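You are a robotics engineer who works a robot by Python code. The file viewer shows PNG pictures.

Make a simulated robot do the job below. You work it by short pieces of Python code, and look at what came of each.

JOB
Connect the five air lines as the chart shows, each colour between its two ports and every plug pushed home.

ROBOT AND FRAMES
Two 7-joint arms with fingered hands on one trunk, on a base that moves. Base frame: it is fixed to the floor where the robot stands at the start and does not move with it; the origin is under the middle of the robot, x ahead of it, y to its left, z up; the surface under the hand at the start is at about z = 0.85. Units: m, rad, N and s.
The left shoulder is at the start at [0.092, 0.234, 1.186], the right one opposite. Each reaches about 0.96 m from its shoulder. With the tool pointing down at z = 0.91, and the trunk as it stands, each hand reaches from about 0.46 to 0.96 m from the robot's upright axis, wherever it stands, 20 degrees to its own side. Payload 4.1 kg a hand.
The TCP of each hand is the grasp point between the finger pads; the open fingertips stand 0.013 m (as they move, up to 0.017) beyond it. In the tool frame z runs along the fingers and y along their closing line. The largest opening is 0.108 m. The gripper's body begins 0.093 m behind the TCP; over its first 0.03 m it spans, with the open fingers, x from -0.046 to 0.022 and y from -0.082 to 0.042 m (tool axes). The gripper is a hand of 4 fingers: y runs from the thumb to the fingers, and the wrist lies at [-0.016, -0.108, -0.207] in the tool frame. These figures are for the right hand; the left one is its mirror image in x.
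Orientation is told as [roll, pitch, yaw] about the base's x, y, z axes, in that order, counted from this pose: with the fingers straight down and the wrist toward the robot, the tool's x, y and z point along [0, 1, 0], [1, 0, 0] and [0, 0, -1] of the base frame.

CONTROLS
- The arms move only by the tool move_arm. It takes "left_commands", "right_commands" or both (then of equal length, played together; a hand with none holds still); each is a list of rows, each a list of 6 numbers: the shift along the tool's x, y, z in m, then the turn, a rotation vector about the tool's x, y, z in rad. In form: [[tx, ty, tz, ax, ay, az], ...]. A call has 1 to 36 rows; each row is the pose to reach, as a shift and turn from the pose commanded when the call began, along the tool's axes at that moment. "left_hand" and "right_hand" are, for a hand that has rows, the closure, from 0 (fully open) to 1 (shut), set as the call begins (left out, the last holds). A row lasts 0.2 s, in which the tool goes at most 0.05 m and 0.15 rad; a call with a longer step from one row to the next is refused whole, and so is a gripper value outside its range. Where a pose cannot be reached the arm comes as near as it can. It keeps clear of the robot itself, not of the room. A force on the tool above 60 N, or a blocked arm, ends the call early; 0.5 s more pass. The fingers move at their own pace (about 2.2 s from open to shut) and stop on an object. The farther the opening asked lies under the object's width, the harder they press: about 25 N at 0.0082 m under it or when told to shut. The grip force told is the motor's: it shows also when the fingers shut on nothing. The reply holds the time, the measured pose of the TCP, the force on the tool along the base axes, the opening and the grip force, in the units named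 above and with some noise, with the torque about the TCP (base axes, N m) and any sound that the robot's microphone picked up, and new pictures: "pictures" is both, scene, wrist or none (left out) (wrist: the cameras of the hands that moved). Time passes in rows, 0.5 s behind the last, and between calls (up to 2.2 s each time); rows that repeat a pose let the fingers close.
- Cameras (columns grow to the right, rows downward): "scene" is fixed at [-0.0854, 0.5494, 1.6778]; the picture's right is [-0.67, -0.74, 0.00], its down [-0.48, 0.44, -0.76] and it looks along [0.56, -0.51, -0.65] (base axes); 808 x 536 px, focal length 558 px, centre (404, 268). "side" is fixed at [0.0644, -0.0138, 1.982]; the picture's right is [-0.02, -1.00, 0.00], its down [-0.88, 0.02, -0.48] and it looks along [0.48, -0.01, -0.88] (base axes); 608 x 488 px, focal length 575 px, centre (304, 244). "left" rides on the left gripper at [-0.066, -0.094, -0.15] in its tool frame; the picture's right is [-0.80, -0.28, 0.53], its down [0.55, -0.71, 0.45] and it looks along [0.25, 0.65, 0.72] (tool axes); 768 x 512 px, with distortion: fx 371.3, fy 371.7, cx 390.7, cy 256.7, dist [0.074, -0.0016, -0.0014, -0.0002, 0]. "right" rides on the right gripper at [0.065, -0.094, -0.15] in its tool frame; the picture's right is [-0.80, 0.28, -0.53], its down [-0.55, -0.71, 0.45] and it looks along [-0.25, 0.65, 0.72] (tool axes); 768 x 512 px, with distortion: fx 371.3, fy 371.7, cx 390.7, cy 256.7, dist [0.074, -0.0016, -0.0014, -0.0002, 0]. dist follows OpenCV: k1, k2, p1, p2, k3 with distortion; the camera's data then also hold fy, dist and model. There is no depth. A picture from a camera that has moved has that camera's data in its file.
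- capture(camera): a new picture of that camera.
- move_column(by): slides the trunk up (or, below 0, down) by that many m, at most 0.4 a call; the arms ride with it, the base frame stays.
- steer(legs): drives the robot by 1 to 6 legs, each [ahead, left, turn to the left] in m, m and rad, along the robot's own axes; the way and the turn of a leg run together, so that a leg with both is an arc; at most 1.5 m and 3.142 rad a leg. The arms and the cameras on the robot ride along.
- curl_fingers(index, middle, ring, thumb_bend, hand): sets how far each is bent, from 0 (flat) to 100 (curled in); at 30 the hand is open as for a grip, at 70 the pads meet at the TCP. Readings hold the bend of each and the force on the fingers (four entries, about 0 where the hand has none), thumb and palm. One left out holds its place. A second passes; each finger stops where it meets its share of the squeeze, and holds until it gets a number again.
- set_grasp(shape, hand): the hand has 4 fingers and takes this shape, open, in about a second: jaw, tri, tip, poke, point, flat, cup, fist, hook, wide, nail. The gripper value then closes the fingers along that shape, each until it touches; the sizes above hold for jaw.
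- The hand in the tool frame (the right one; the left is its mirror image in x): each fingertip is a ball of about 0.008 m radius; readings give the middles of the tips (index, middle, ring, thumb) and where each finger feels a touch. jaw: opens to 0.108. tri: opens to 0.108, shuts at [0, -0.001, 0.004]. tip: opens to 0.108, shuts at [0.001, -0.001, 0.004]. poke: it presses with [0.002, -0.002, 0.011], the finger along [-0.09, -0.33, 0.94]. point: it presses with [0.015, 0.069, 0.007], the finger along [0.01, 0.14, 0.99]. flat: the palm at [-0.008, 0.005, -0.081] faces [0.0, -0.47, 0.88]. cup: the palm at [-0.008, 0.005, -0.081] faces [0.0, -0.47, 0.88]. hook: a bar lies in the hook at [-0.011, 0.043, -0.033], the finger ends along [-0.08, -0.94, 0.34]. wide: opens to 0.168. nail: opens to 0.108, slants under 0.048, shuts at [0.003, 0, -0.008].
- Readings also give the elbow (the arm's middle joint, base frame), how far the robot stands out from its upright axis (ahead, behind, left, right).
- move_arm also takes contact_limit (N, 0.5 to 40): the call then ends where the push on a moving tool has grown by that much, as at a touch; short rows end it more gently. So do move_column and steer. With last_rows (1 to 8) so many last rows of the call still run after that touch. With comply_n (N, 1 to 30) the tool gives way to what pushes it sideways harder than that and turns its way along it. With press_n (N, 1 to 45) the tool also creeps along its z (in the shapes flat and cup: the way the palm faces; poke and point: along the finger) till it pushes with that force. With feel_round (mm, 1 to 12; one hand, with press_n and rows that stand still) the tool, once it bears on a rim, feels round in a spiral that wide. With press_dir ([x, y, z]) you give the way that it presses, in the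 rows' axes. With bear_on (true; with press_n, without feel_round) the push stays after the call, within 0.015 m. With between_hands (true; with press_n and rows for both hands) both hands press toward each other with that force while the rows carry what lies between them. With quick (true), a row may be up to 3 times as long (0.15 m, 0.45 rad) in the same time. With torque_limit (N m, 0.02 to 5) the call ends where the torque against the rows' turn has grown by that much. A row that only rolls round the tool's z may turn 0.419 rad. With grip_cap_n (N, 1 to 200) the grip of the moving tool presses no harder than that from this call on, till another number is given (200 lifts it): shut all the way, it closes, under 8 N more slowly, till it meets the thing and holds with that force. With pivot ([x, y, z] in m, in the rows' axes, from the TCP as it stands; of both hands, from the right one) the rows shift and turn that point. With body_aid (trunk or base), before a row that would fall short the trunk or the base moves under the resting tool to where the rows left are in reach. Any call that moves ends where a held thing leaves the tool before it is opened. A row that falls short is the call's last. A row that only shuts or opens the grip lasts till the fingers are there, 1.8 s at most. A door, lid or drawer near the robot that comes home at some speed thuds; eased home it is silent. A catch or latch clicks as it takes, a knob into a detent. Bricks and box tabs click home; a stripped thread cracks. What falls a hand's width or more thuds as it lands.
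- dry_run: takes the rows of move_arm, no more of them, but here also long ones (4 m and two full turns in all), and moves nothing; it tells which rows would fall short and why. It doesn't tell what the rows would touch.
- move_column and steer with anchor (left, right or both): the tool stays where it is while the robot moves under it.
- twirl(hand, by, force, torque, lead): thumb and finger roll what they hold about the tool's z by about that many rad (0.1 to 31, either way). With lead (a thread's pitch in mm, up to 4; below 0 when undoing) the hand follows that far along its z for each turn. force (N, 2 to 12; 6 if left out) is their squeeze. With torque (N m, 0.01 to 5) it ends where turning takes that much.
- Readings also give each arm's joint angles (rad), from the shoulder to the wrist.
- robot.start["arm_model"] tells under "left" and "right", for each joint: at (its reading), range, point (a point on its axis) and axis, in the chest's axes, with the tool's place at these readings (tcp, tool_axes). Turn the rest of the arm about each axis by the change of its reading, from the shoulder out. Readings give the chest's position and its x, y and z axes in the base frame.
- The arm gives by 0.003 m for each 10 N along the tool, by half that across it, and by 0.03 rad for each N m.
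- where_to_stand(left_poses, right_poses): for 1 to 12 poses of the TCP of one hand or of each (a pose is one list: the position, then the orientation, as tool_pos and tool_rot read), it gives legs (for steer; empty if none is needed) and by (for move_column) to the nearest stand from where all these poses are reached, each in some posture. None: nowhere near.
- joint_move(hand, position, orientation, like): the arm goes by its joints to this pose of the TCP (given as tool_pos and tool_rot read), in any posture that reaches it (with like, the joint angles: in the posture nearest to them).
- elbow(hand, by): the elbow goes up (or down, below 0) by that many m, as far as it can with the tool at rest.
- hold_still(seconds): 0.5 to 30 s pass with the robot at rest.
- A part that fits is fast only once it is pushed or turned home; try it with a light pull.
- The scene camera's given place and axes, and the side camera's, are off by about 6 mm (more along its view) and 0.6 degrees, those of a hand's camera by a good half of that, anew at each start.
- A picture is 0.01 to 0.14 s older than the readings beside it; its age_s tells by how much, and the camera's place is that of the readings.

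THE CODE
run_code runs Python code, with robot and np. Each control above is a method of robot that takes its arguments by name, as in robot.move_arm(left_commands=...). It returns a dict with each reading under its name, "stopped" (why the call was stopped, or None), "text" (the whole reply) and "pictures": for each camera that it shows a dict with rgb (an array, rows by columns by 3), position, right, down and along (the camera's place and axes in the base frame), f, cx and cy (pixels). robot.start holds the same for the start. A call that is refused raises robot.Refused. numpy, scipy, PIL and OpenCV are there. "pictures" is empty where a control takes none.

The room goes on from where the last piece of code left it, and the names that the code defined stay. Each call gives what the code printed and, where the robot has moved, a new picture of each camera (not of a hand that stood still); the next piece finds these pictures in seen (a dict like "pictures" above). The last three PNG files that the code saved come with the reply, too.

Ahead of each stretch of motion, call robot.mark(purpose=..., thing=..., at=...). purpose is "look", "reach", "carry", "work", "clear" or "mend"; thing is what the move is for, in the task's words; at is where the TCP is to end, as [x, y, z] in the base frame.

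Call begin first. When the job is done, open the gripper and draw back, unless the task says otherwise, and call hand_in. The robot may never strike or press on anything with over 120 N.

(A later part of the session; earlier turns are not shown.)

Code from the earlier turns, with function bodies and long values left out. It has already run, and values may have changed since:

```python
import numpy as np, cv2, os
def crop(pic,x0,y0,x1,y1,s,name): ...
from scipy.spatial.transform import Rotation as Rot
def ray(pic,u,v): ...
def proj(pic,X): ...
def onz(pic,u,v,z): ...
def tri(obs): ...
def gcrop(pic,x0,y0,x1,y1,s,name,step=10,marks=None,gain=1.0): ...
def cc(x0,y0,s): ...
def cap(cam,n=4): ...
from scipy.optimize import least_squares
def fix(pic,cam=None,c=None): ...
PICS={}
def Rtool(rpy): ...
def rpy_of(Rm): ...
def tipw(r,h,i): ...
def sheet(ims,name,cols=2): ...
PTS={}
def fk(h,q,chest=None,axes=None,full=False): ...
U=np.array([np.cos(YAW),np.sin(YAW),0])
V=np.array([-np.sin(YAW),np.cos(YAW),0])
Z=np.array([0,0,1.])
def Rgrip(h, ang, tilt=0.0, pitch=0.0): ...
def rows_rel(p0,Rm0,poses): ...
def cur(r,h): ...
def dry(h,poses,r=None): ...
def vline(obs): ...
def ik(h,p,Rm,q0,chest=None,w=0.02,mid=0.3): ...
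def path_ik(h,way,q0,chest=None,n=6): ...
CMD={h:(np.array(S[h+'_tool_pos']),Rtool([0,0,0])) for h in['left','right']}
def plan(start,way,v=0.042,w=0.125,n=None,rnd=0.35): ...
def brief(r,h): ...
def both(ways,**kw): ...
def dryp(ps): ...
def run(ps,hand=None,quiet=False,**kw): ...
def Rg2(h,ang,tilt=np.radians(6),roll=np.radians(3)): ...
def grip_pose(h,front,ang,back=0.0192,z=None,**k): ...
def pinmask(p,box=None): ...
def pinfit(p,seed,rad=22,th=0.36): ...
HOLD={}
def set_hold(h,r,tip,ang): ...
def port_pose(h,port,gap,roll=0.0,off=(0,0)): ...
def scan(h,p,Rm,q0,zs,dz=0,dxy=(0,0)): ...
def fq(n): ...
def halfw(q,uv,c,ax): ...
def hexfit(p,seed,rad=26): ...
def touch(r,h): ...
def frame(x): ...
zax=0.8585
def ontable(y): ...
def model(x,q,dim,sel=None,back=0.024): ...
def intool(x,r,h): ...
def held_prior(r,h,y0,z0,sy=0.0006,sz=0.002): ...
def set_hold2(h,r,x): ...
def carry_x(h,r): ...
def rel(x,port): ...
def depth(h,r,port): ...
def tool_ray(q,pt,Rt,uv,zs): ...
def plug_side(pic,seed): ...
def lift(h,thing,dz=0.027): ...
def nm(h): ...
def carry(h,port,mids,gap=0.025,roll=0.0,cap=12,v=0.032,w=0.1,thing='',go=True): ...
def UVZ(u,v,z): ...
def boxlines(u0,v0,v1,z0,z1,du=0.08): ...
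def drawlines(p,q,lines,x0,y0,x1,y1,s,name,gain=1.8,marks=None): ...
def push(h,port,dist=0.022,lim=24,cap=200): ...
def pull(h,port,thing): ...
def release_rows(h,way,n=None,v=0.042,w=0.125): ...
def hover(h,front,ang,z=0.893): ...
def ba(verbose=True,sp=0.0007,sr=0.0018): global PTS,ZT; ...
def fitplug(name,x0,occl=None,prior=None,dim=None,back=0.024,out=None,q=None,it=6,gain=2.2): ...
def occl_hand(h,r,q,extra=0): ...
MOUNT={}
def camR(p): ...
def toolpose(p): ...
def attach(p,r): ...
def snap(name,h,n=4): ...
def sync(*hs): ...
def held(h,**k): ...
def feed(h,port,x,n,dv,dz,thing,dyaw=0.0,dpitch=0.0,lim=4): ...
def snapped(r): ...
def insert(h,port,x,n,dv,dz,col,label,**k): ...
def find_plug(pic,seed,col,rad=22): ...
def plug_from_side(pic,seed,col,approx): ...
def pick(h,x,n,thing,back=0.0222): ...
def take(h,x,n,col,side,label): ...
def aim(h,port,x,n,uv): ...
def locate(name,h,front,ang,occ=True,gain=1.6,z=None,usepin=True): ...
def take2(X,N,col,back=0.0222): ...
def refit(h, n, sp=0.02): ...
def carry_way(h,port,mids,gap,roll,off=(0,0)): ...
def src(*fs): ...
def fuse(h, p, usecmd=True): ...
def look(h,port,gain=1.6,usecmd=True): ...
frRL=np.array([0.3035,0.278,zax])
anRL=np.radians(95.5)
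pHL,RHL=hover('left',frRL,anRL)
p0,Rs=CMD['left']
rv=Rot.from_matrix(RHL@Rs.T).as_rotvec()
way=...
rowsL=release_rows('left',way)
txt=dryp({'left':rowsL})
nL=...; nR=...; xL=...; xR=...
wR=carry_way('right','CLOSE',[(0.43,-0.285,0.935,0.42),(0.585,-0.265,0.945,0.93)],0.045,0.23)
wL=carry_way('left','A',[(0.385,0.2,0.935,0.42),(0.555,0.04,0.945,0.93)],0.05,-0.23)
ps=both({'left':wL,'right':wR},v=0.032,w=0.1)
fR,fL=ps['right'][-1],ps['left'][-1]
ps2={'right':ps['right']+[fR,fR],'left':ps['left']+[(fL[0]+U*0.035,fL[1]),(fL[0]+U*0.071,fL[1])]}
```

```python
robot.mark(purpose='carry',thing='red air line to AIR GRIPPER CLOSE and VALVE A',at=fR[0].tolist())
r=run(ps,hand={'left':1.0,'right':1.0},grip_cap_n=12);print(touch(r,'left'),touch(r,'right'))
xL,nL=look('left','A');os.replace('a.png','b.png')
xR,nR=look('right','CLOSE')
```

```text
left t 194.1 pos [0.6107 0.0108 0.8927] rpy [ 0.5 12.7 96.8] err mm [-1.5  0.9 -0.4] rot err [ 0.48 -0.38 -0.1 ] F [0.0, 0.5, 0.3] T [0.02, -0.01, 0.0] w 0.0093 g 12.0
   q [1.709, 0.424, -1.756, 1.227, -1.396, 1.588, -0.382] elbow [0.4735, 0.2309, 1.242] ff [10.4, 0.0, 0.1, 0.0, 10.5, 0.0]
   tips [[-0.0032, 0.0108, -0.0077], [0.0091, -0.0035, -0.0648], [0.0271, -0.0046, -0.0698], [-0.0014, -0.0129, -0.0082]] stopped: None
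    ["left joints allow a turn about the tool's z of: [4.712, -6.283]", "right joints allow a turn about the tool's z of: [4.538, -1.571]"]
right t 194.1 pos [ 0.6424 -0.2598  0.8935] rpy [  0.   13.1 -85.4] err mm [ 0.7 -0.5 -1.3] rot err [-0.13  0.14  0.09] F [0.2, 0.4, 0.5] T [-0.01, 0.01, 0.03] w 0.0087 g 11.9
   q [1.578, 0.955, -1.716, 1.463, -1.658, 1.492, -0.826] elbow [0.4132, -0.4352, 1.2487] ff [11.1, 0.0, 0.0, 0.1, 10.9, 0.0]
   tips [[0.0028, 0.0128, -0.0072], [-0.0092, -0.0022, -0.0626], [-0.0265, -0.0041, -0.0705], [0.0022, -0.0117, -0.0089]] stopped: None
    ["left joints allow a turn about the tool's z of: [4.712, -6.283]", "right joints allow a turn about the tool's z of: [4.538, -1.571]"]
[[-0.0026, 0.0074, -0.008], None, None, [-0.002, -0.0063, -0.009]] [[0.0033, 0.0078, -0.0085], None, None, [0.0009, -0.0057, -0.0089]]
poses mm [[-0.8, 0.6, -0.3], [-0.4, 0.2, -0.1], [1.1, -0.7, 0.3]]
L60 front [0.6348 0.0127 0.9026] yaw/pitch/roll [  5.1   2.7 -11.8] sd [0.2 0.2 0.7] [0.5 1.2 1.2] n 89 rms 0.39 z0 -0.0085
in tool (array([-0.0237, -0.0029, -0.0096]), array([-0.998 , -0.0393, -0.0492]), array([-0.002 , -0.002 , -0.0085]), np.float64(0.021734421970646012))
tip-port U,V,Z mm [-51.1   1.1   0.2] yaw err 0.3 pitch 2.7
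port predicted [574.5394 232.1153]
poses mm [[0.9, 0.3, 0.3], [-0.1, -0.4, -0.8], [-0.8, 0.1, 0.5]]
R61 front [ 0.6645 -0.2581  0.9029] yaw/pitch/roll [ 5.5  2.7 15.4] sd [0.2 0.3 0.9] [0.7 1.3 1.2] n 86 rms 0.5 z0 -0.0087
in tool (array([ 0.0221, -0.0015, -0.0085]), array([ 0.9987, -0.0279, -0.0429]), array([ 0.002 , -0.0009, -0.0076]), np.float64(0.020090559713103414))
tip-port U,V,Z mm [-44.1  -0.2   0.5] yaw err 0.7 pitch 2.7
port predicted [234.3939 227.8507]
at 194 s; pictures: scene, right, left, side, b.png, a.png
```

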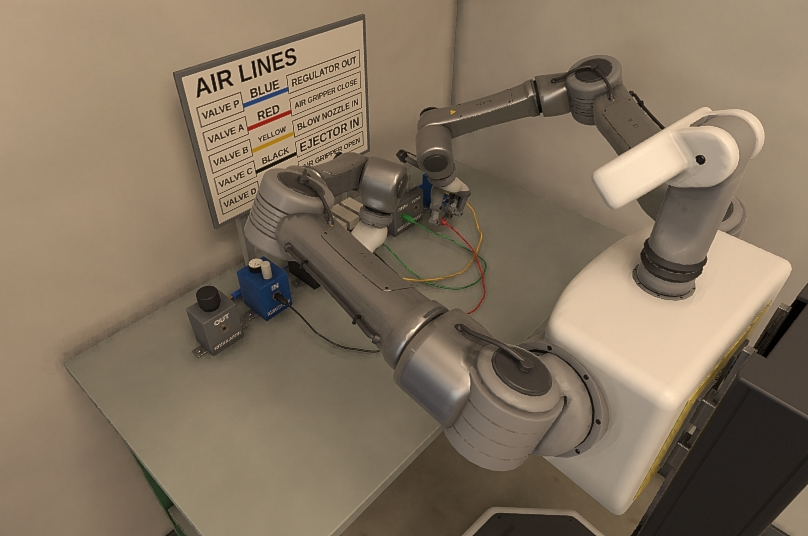

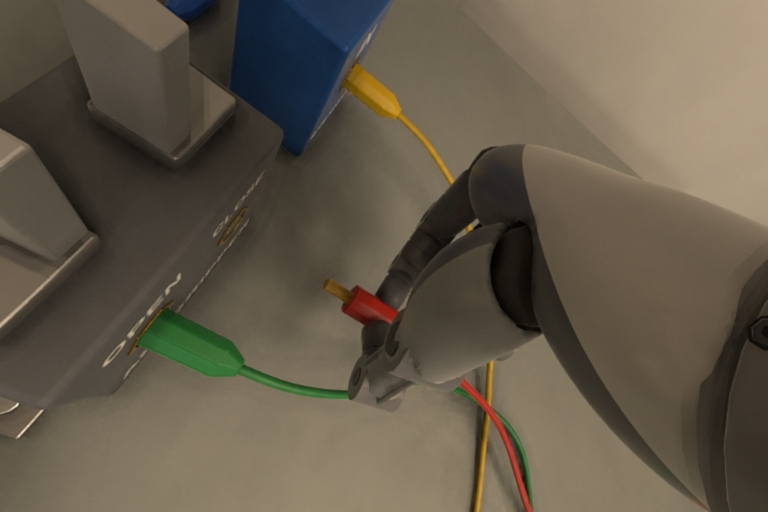

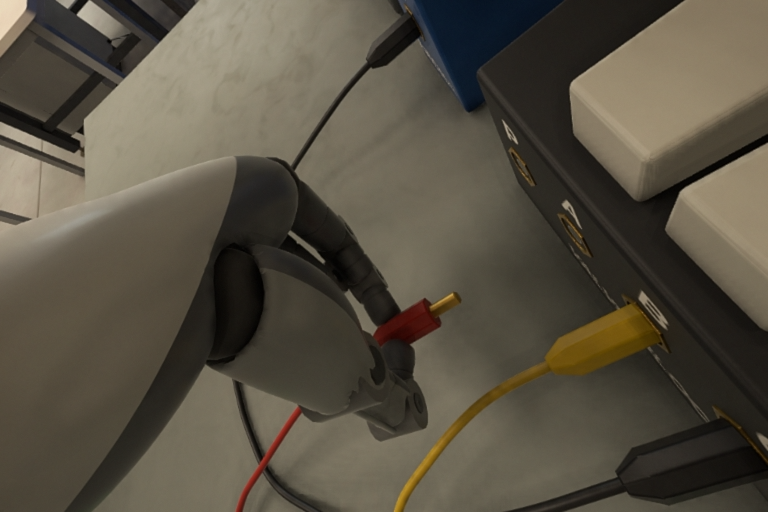

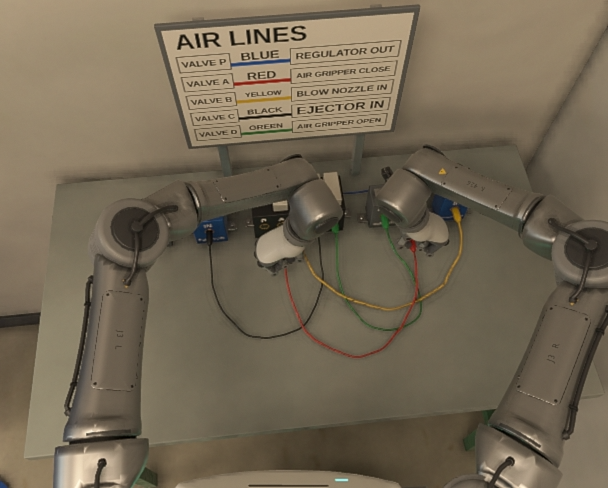

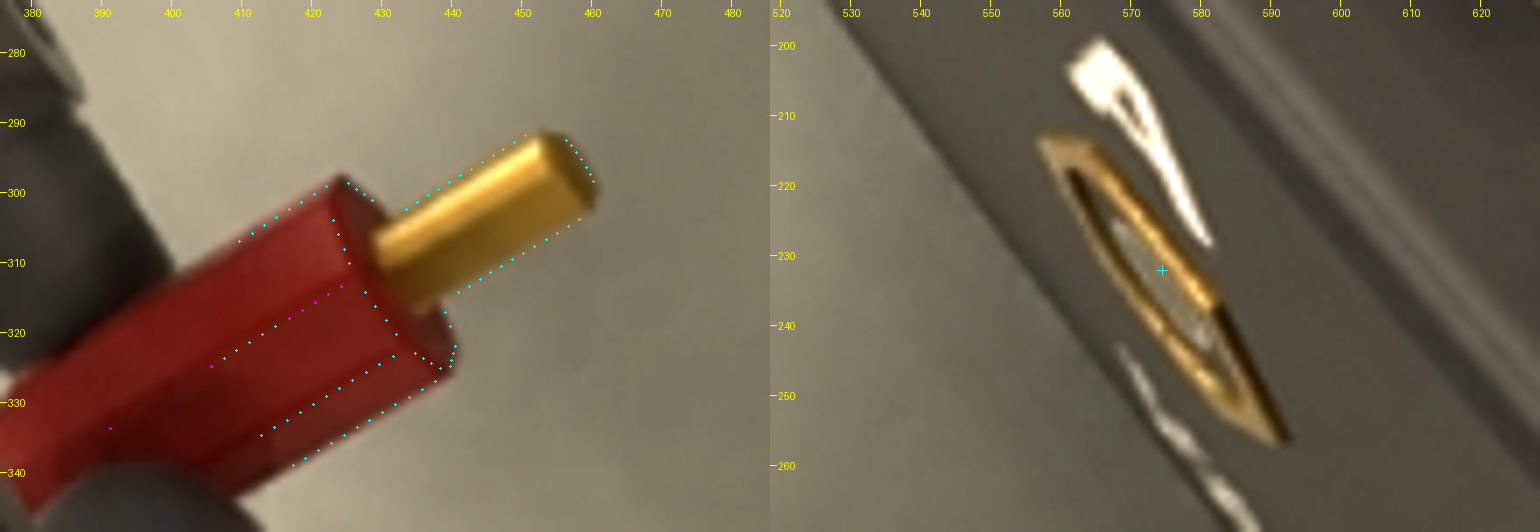

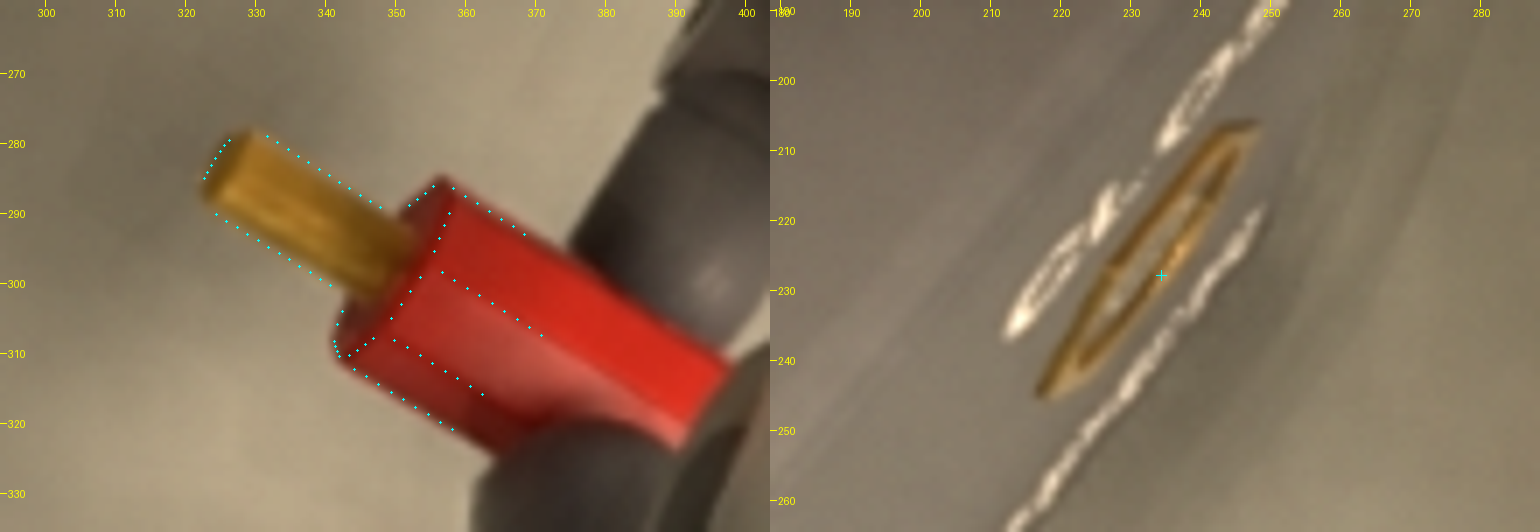

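```python
h='left';dv,dz=aim(h,'A',xL,nL,(574.3,234.2))
r,o=feed(h,'A',xL,nL,dv-0.00015,dz+0.0004,'red air line plug into VALVE A',dpitch=np.radians(-1.0))
n1=nm(h);p=snap(n1,h);o2=depth(h,p['r'],'A')
gcrop(p,350,250,510,380,7,'a.png',20,gain=1.9)
if (o[0]+o2[0])/2>3.8:
    robot.mark(purpose='work',thing='push the red plug home in VALVE A',at=(CMD[h][0]+U*0.009).tolist())
    r,o=push(h,'A',dist=0.018);print([l for l in r['text'].split('\n') if 'heard' in l])
    if snapped(r): r=pull(h,'A','the red plug in VALVE A');print('SNAPPED')
    n2=nm(h);p=snap(n2,h);gcrop(p,350,250,510,380,7,'b.png',20,gain=1.9)
```

```text
port seen-model U,V mm -0.5 -0.7  move V,Z mm -1.8 -0.2
hold tip [-0.0377 -0.0035 -0.0103] ax [-0.998  -0.0393 -0.0492]
left t 197.7 pos [0.6628 0.0122 0.8931] rpy [ 1.8 13.2 97.1] err mm [0. 0. 0.] rot err [-0.46  0.18 -0.04] F [-0.5, 0.8, -0.7] T [-0.01, -0.02, 0.03] w 0.0097 g 11.9
   q [1.686, 0.36, -1.756, 0.969, -1.389, 1.62, -0.579] elbow [0.4719, 0.2126, 1.2243] ff [10.2, 0.0, 0.0, 0.1, 10.1, 0.0]
   tips [[-0.0032, 0.0108, -0.0077], [0.0091, -0.0035, -0.0648], [0.0271, -0.0046, -0.0698], [-0.0014, -0.0129, -0.0082]] stopped: stopped in row 16 (left hand): the force on the tool changed by as much as was asked; the commanded pose now lies on the row's line, as far along as the tool got
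    ["left joints allow a turn about the tool's z of: [2.269, -6.283]", "stopped in row 16 (left hand): the force on the tool changed by as much as was asked; the commanded pose now lies on the row's line, as far along as the tool got"]
   tip-port U,V,Z mm [ 0.8 -1.7 -0.3] F(U,V,Z) [-0.4  0.8 -0.7] touch [[-0.0029, 0.0067, -0.0076], None, None, [-0.0026, -0.0064, -0.0085]]
   tip-port U,V,Z mm [ 1.  -2.   0.6] F(U,V,Z) [-0.4  0.8 -0.7] touch [[-0.0029, 0.0067, -0.0076], None, None, [-0.0026, -0.0064, -0.0085]]
at 198 s; pictures: scene, left, side, a.png
```

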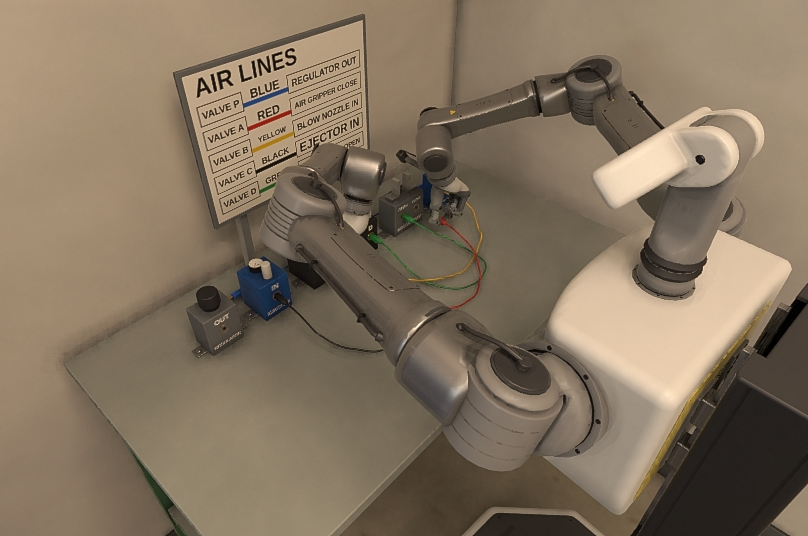

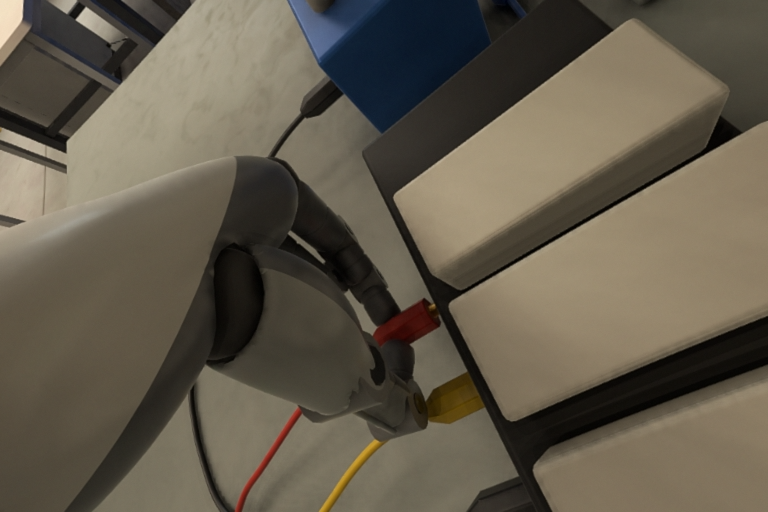

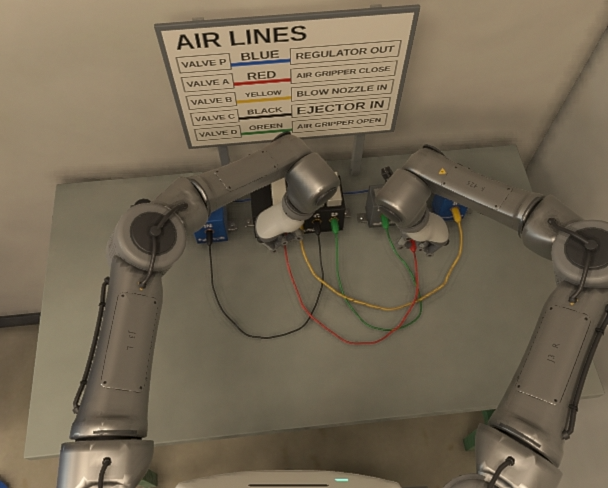

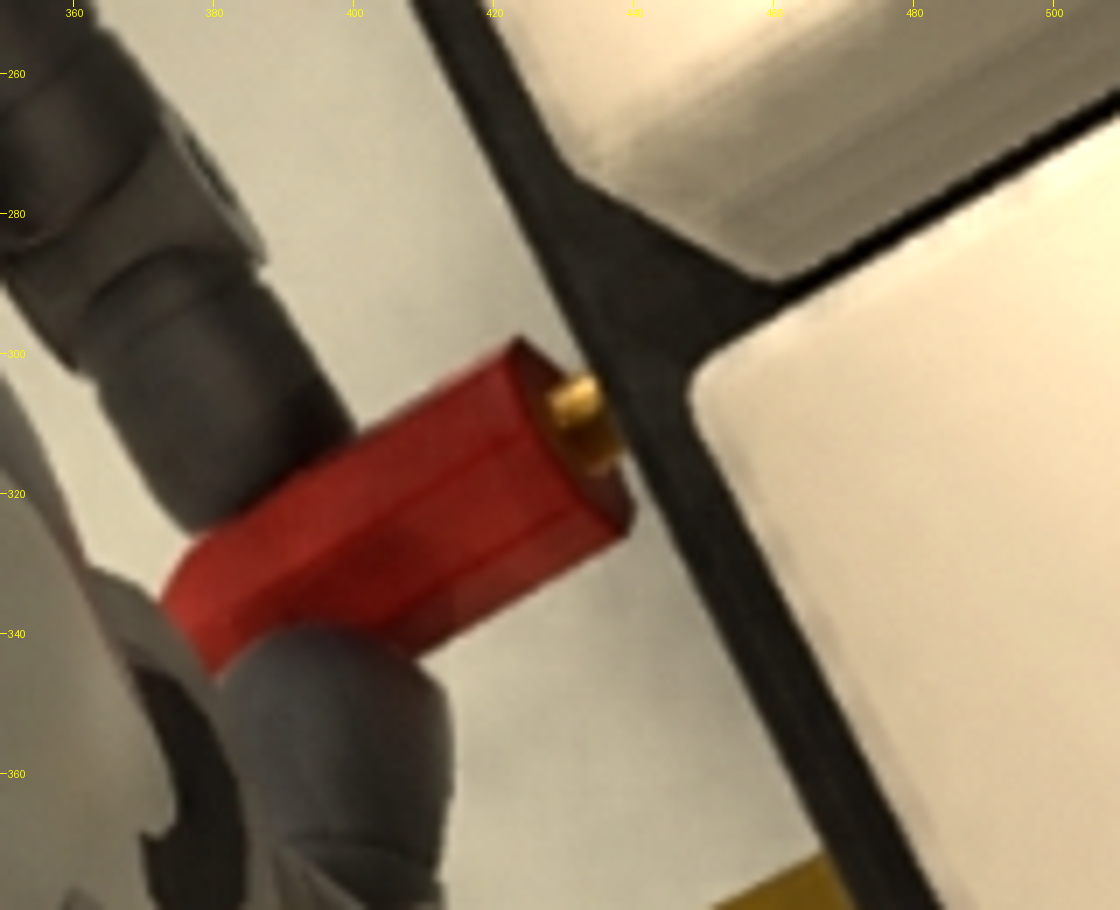

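```python
print(n1,[k for k in PICS if k[0]=='L'][-8:])
def tm(pa,pb,ua,ub,r=14,s=8,M=None):
    A=np.log(pa['rgb'].astype(np.float32).mean(2)+15);B=np.log(pb['rgb'].astype(np.float32).mean(2)+15)
    k=4;T=cv2.getRectSubPix(A,(2*r+1,2*r+1),tuple(map(float,ua)));I=cv2.getRectSubPix(B,(2*(r+s)+1,2*(r+s)+1),tuple(map(float,ub)))
    T=cv2.resize(T,None,fx=k,fy=k,interpolation=cv2.INTER_CUBIC);I=cv2.resize(I,None,fx=k,fy=k,interpolation=cv2.INTER_CUBIC)
    m=cv2.matchTemplate(I,T,cv2.TM_CCOEFF_NORMED);_,v,_,l=cv2.minMaxLoc(m);return np.array(ub)+np.array(l)/k-s,v
pa,pb=PICS['L54'],PICS[n1]
FE=[((447,330),(448,305)),((400,220),(394,195)),((636,70),(636,19)),((719,150),(729,90)),((497,445),(510,420)),((521,485),(534,465))]
M=[]
for ua,ub in FE:
    u,v=tm(pa,pb,ua,ub,r=10);M.append((np.array(ua,float),u));print(ua,ub,u,round(v,3))
ia=gcrop(pa,340,0,768,512,2,None,50,marks=[m[0] for m in M],gain=1.4);ib=gcrop(pb,340,0,768,512,2,None,50,marks=[m[1] for m in M],gain=1.4);sheet([ia,ib],'a.png')
```

```text
L62 ['L45', 'L53', 'L54', 'L55', 'L56', 'L58', 'L60', 'L62']
(447, 330) (448, 305) [448.  304.5] 0.907
(400, 220) (394, 195) [392.75 197.5 ] 0.896
(636, 70) (636, 19) [635.5  19.5] 0.972
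(719, 150) (729, 90) [728.    93.25] 0.986
(497, 445) (510, 420) [506.25 419.5 ] 0.961
(521, 485) (534, 465) [535.  460.5] 0.991
at 198 s; pictures: a.png
```

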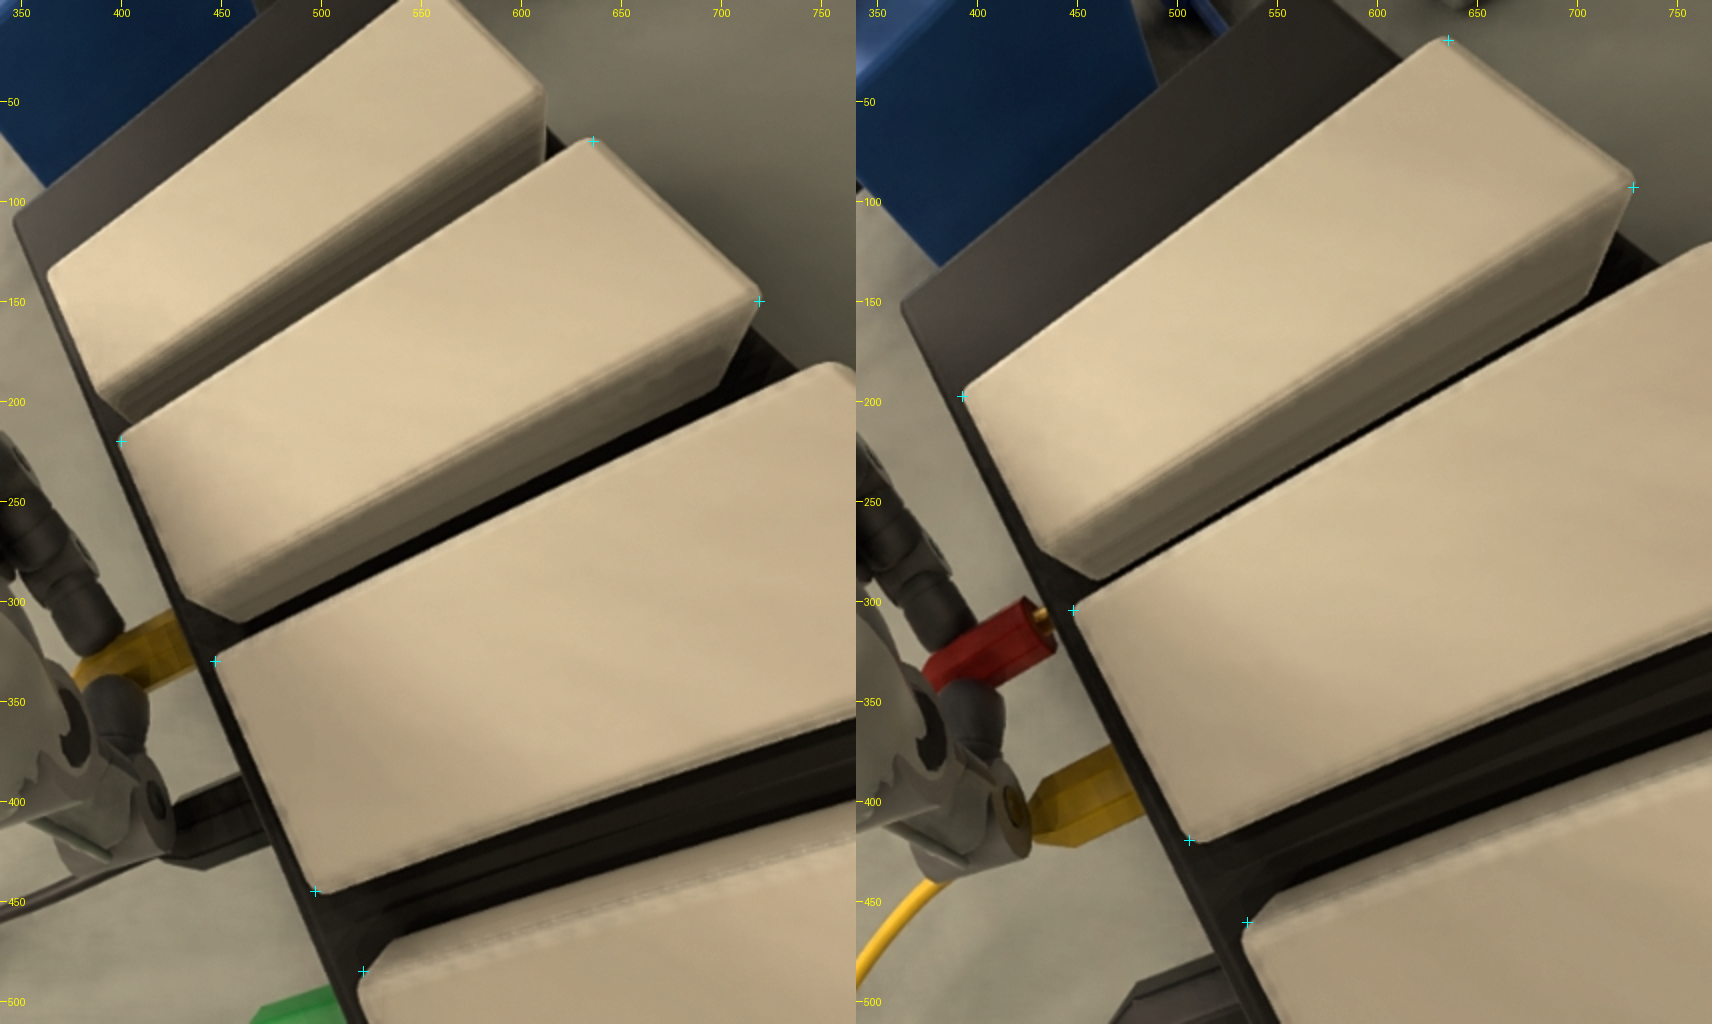

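```python
def setpose(p,pt,Rt):
    t,M_=MOUNT[p['cam']];q=dict(p);Rc=Rt@M_;q['position']=pt+Rt@t;q['right'],q['down'],q['along']=Rc.T;return fix(q)
def meanpose(p):
    L=[toolpose(p),cur(p['r_raw'],p['cam'])];return np.mean([l[0] for l in L],0),Rot.from_matrix(np.array([l[1] for l in L])).mean().as_matrix()
pta,Ra=meanpose(pa);ptb,Rb=meanpose(pb);qa=setpose(pa,pta,Ra)
off=PTS['A']-PTS['B']
for zc in (0.961,0.963,0.965):
    W=np.array([onz(qa,*m[0],zc) for m in M])+off
    def res(y):
        q=setpose(pb,ptb+y[:3],Rot.from_rotvec(y[3:]).as_matrix()@Rb)
        return np.r_[((proj(q,W)-np.array([m[1] for m in M]))/0.7).ravel(),y[:3]/0.002,y[3:]/0.004]
    s_=least_squares(res,np.zeros(6),x_scale=[1e-3]*3+[3e-3]*3);y=s_.x
    pt2=ptb+y[:3];R2=Rot.from_rotvec(y[3:]).as_matrix()@Rb
    tipA=pt2+R2@HOLD['left']['tip']-PTS['A'];tipB=pta+Ra@np.array([-0.037,-0.0045,-0.0044])-PTS['B']
    f=lambda d:(np.array([d@U,d@V,d@Z])*1e3).round(1)
    print(zc,y.round(4),np.abs(s_.fun[:12]).max().round(1),'A',f(tipA),'B',f(tipB),'diff',f(tipA-tipB))
print((W-PTS['A'])@np.stack([U,V,Z],1))
# the seated yellow plug as a reference in the same picture
qb=setpose(pb,ptb,Rb);th=np.linspace(0,1,5)
mk=[proj(qb,PTS['B']-U*s) for s in (0.008,0.017,0.026,0.034)]+[proj(qb,PTS['A']-U*s) for s in (0,0.014,0.026,0.04)]
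q60=fix(PICS['L60']);mk2=[proj(q60,PTS['B']-U*s) for s in (0,0.008,0.017,0.026,0.034)]
sheet([gcrop(pb,370,280,500,440,6,None,10,marks=mk,gain=2),gcrop(PICS['L60'],540,270,680,400,6,None,10,marks=mk2,gain=2)],'a.png')
```

```text
0.961 [ 0.0005 -0.0007 -0.0002 -0.0007 -0.0024  0.0005] 1.6 A [ 1.4 -2.6  0. ] B [ 5.7 -0.9  1.4] diff [-4.3 -1.7 -1.4]
0.963 [ 0.0006 -0.0006 -0.0001 -0.0007 -0.0025  0.0005] 1.6 A [ 1.5 -2.5  0.2] B [ 5.7 -0.9  1.4] diff [-4.2 -1.6 -1.2]
0.965 [ 0.0007 -0.0006  0.0001 -0.0007 -0.0025  0.0005] 1.6 A [ 1.6 -2.4  0.3] B [ 5.7 -0.9  1.4] diff [-4.1 -1.5 -1.1]
[[ 0.0109 -0.0236  0.0619]
 [ 0.0112  0.0142  0.0619]
 [ 0.0819  0.014   0.0619]
 [ 0.0816 -0.0144  0.0619]
 [ 0.0108 -0.0522  0.0619]
 [ 0.0121 -0.0604  0.0619]]
at 198 s; pictures: a.png
```

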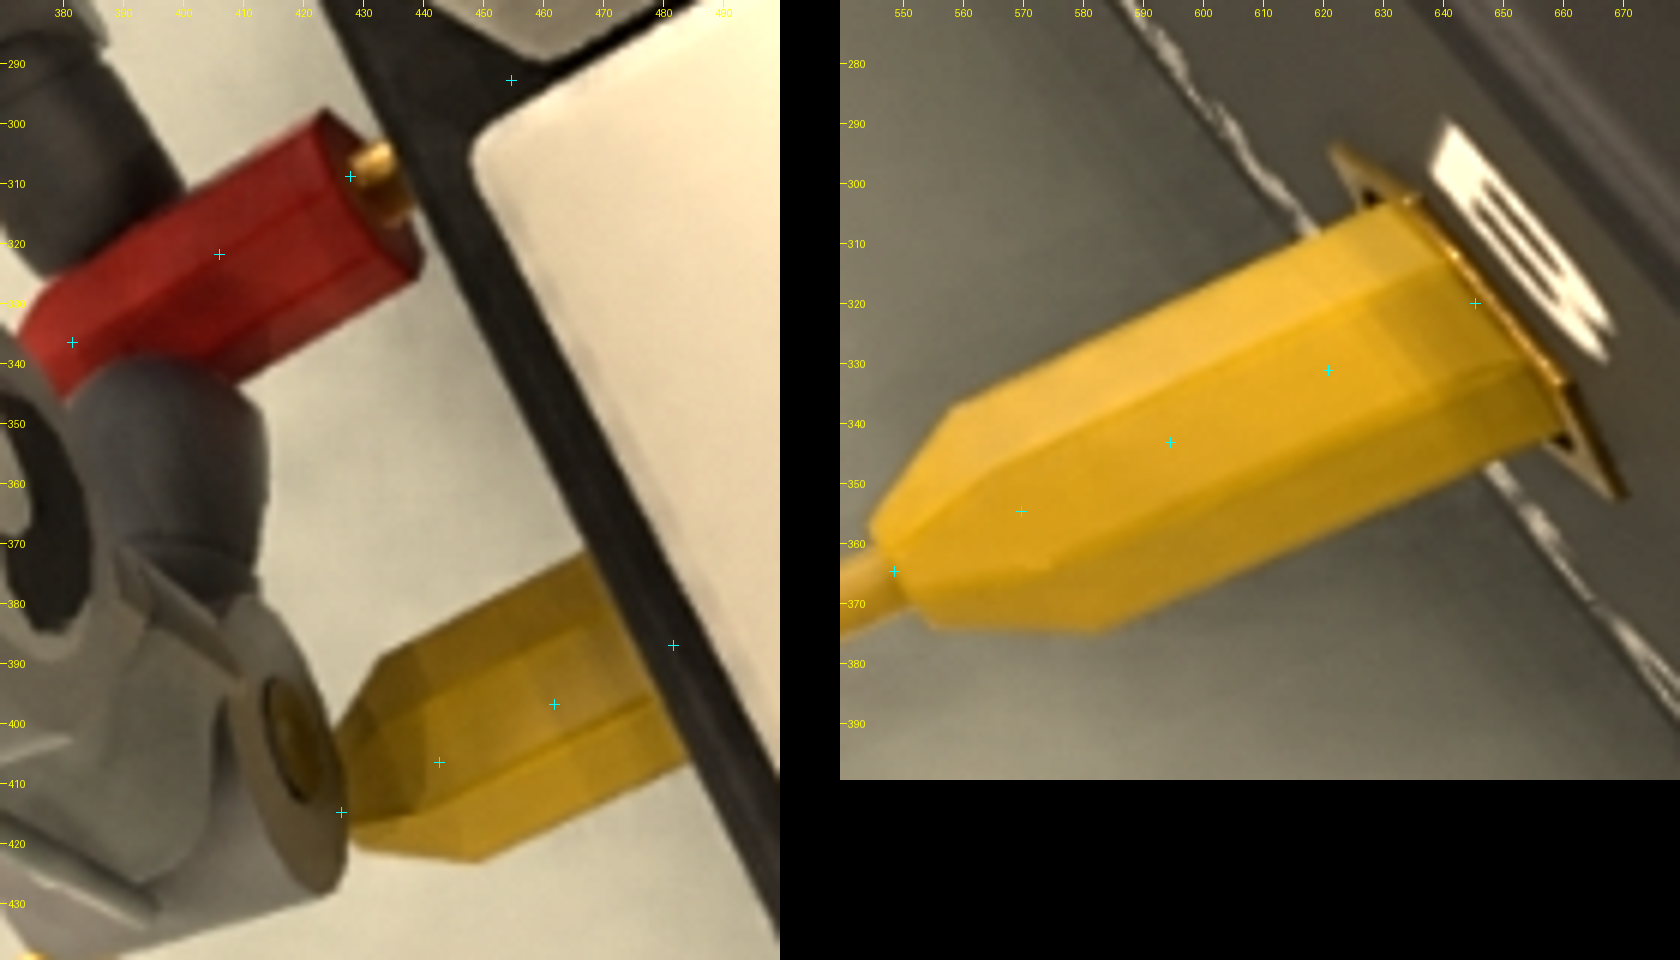

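```python
def refeed(h,port,dv,dz,thing,lim=4):
    sync(h);p0,Rs=CMD[h];d=V*dv+Z*dz
    robot.mark(purpose='work',thing=thing,at=(p0+d+U*0.012).tolist())
    rows=[(p0-U*0.002+d*0.3,Rs),(p0-U*0.003+d,Rs),(p0-U*0.002+d,Rs)]+[(p0+d+U*s,Rs) for s in np.arange(0,0.0101,0.002)]
    r=run({h:rows},contact_limit=lim);o=depth(h,r,port);n=nm(h);p=snap(n,h);o2=depth(h,p['r'],port);return r,(o+o2)/2,n
def home(h,port,col,label):
    robot.mark(purpose='work',thing=f'push the {col} plug home in {label}',at=(CMD[h][0]+U*0.009).tolist())
    r,o=push(h,port,dist=0.018);print([l for l in r['text'].split('\n') if 'heard' in l])
    ok=snapped(r)
    if ok: r=pull(h,port,f'the {col} plug in {label}');print('SNAPPED')
    n2=nm(h);p=snap(n2,h);gcrop(p,*((350,250,510,380) if h=='left' else (300,240,460,370)),7,'b.png',20,gain=1.9);return ok
h='left';r,o,n1=refeed(h,'A',0.0017,0.0011,'red air line plug into VALVE A')
gcrop(PICS[n1],350,250,510,380,7,'a.png',20,gain=1.9)
if o[0]>3.8: home(h,'A','red','VALVE A')
```

```text
left t 200.0 pos [0.6673 0.0121 0.8955] rpy [ 1.7 13.3 97.2] err mm [0. 0. 0.] rot err [-0.1  -0.11  0.11] F [-0.3, -0.5, -0.7] T [-0.01, 0.02, 0.03] w 0.0094 g 12.4
   q [1.686, 0.36, -1.756, 0.955, -1.389, 1.621, -0.593] elbow [0.4754, 0.2133, 1.2258] ff [10.5, 0.1, 0.1, 0.0, 10.5, 0.0]
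   tips [[-0.0032, 0.0108, -0.0077], [0.0091, -0.0035, -0.0648], [0.0271, -0.0046, -0.0698], [-0.0014, -0.0129, -0.0082]] stopped: stopped in row 9 (left hand): the force on the tool changed by as much as was asked; the commanded pose now lies on the row's line, as far along as the tool got
    ["left joints allow a turn about the tool's z of: [2.094, -6.283]", "stopped in row 9 (left hand): the force on the tool changed by as much as was asked; the commanded pose now lies on the row's line, as far along as the tool got"]
   tip-port U,V,Z mm [ 5.2 -2.   2.2] F(U,V,Z) [-0.3 -0.5 -0.7] touch [[-0.0034, 0.0063, -0.0083], None, None, [-0.0024, -0.0078, -0.0085]]
   tip-port U,V,Z mm [5.8 0.2 1.1] F(U,V,Z) [-0.3 -0.5 -0.7] touch [[-0.0034, 0.0063, -0.0083], None, None, [-0.0024, -0.0078, -0.0085]]
left t 202.5 pos [0.6773 0.0139 0.895 ] rpy [ 2.  13.2 96.9] err mm [-8.1 -0.9  0. ] rot err [ 0.   0.3 -0.3] F [-22.1, 0.4, 2.1] T [0.02, -0.18, 0.07] w 0.0089 g 25.1
   q [1.677, 0.328, -1.759, 0.866, -1.391, 1.628, -0.654] elbow [0.4735, 0.2041, 1.2156] ff [22.3, 0.0, 0.0, 0.0, 20.7, 0.0]
   tips [[-0.0032, 0.0108, -0.0077], [0.0091, -0.0035, -0.0648], [0.0271, -0.0046, -0.0698], [-0.0016, -0.0115, -0.0104]] stopped: None
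    ["left joints allow a turn about the tool's z of: [2.094, -0.698]", 'heard: snap']
   tip-port U,V,Z mm [15.4 -1.4  1.4] F(U,V,Z) [-22.    2.3   2.1] touch [[-0.0029, 0.0064, -0.0074], None, None, [-0.0022, -0.0067, -0.0093]]
['heard: snap']
   tip-port U,V,Z mm [15.8 -1.6  2.7] F(U,V,Z) [ 3.2 -1.4  1.7] touch [[-0.0033, 0.0075, -0.008], None, None, [-0.0021, -0.0071, -0.0092]]
None []
SNAPPED
at 204 s; pictures: scene, left, side, a.png, b.png
```

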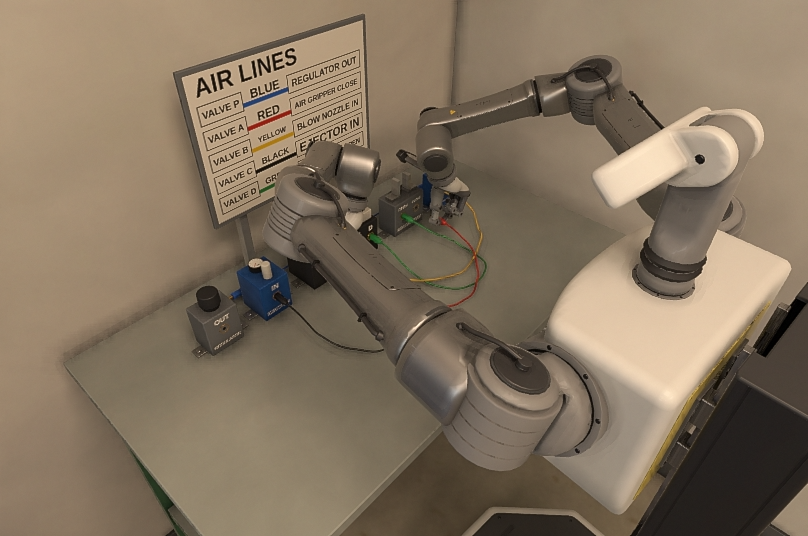

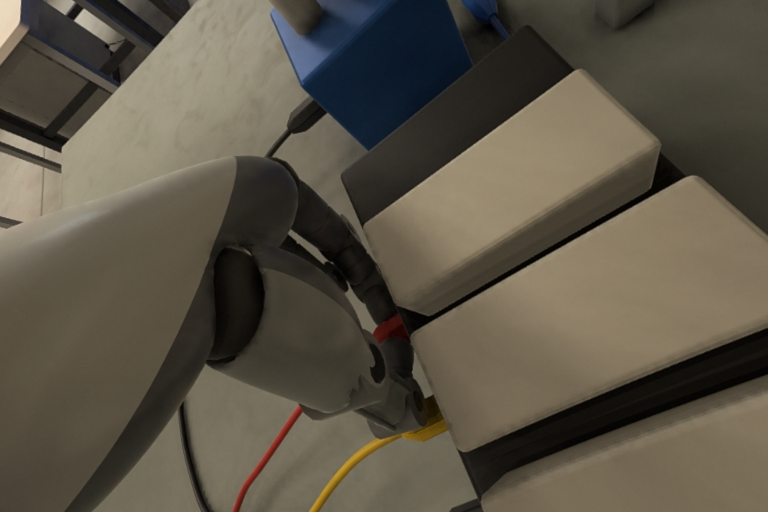

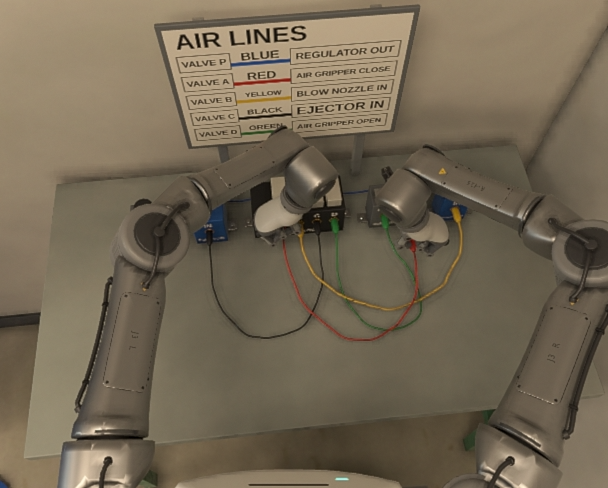

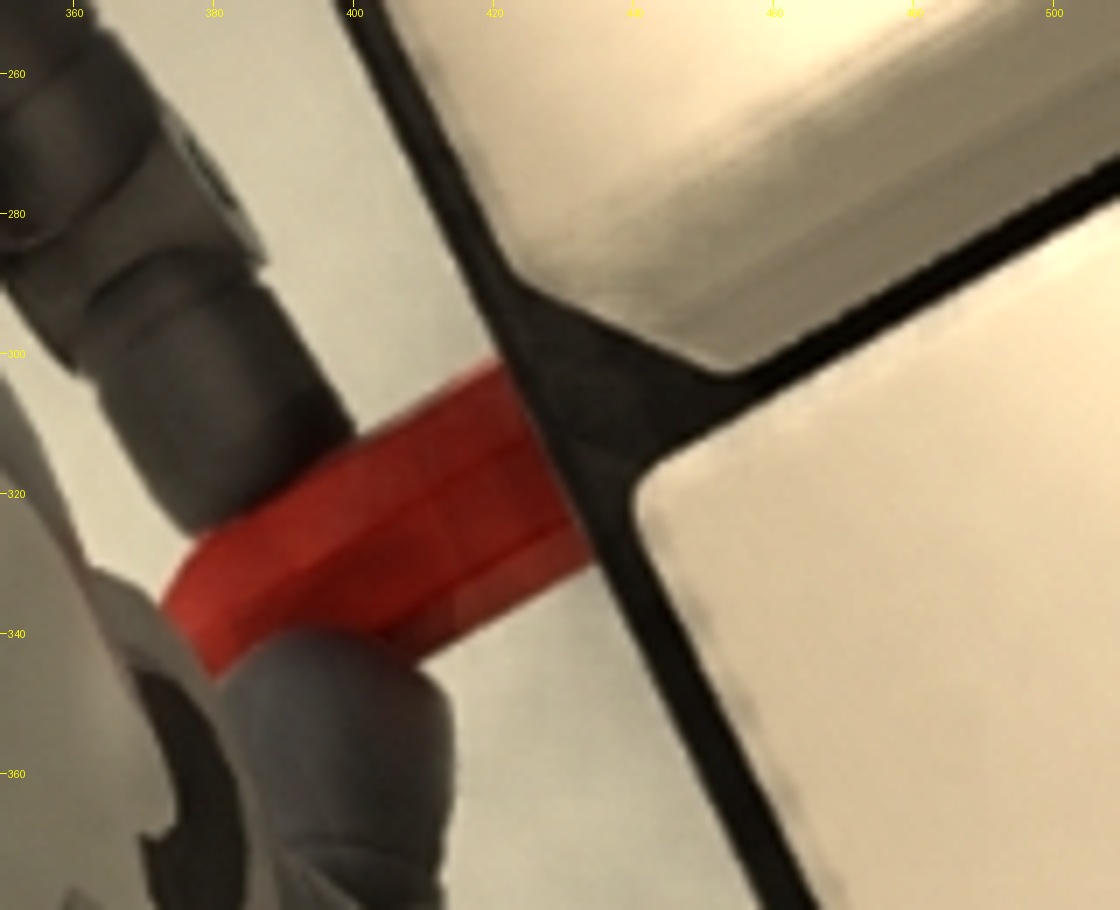

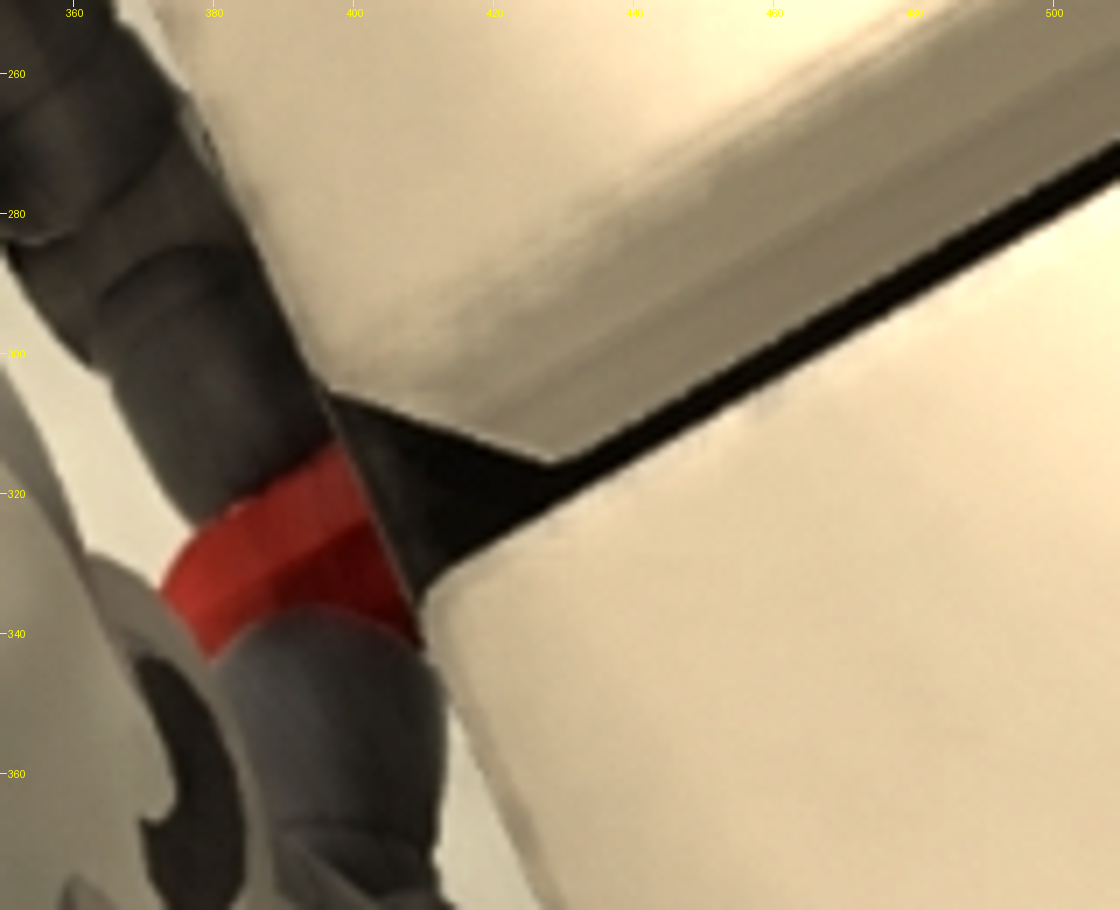

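```python
s,_=cap('scene',12);PICS['scene6']=s;d,_=cap('side',12);PICS['side6']=d
gcrop(s,175,215,315,365,8,'a.png',10,gain=1.5)
gcrop(PICS['side1'],120,140,270,255,9,'b.png',10,gain=1.4)
for k,p in PICS.items():
    try:
        q=fix(p);X=np.array([0.787,0.21,zax]);c=proj(q,X);dd=X-q['position']
        if dd@q['along']>0 and 0<c[0]<p['rgb'].shape[1] and 0<c[1]<p['rgb'].shape[0]: print(k,c.round(0),q['position'].round(3))
    except Exception as e: pass
```

```text
scene0 [239. 294.] [-0.087  0.545  1.689]
side0 [198. 203.] [ 0.068 -0.017  1.978]
left0 [464. 328.] [0.538 0.104 1.344]
L1 [ 80. 328.] [ 0.474 -0.264  1.07 ]
side1 [198. 203.] [ 0.068 -0.017  1.978]
scene1 [239. 294.] [-0.087  0.545  1.689]
L2 [ 27. 315.] [ 0.47  -0.261  1.012]
L3 [ 27. 315.] [ 0.469 -0.261  1.012]
L4 [343. 152.] [ 0.543 -0.143  1.093]
L5 [245. 151.] [ 0.542 -0.188  1.028]
L6 [220. 138.] [ 0.544 -0.189  1.   ]
L7 [253. 162.] [ 0.543 -0.188  1.043]
L8 [253. 162.] [ 0.543 -0.188  1.043]
L10 [493.  20.] [ 0.757 -0.134  1.049]
L11 [481.  29.] [ 0.769 -0.134  1.049]
L12 [481.  28.] [ 0.769 -0.133  1.049]
L13 [528.  48.] [ 0.644 -0.138  1.108]
L14 [441.  35.] [ 0.739 -0.146  1.039]
L15 [443.  31.] [ 0.737 -0.148  1.039]
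L16 [435.  34.] [ 0.743 -0.148  1.036]
L17 [528.  57.] [ 0.634 -0.132  1.116]
L18 [306. 309.] [0.562 0.062 1.263]
L23 [714. 136.] [0.698 0.087 1.039]
L24 [651. 178.] [0.727 0.091 1.039]
L25 [627. 195.] [0.74  0.091 1.04 ]
R33 [491. 112.] [0.319 0.273 1.046]
R34 [507. 109.] [0.32  0.274 1.029]
side5 [198. 203.] [ 0.068 -0.017  1.978]
scene5 [239. 294.] [-0.087  0.545  1.689]
L64 [469.   6.] [ 0.75  -0.031  1.056]
scene6 [239. 294.] [-0.087  0.545  1.689]
side6 [198. 203.] [ 0.068 -0.017  1.978]
at 204 s; pictures: a.png, b.png
```

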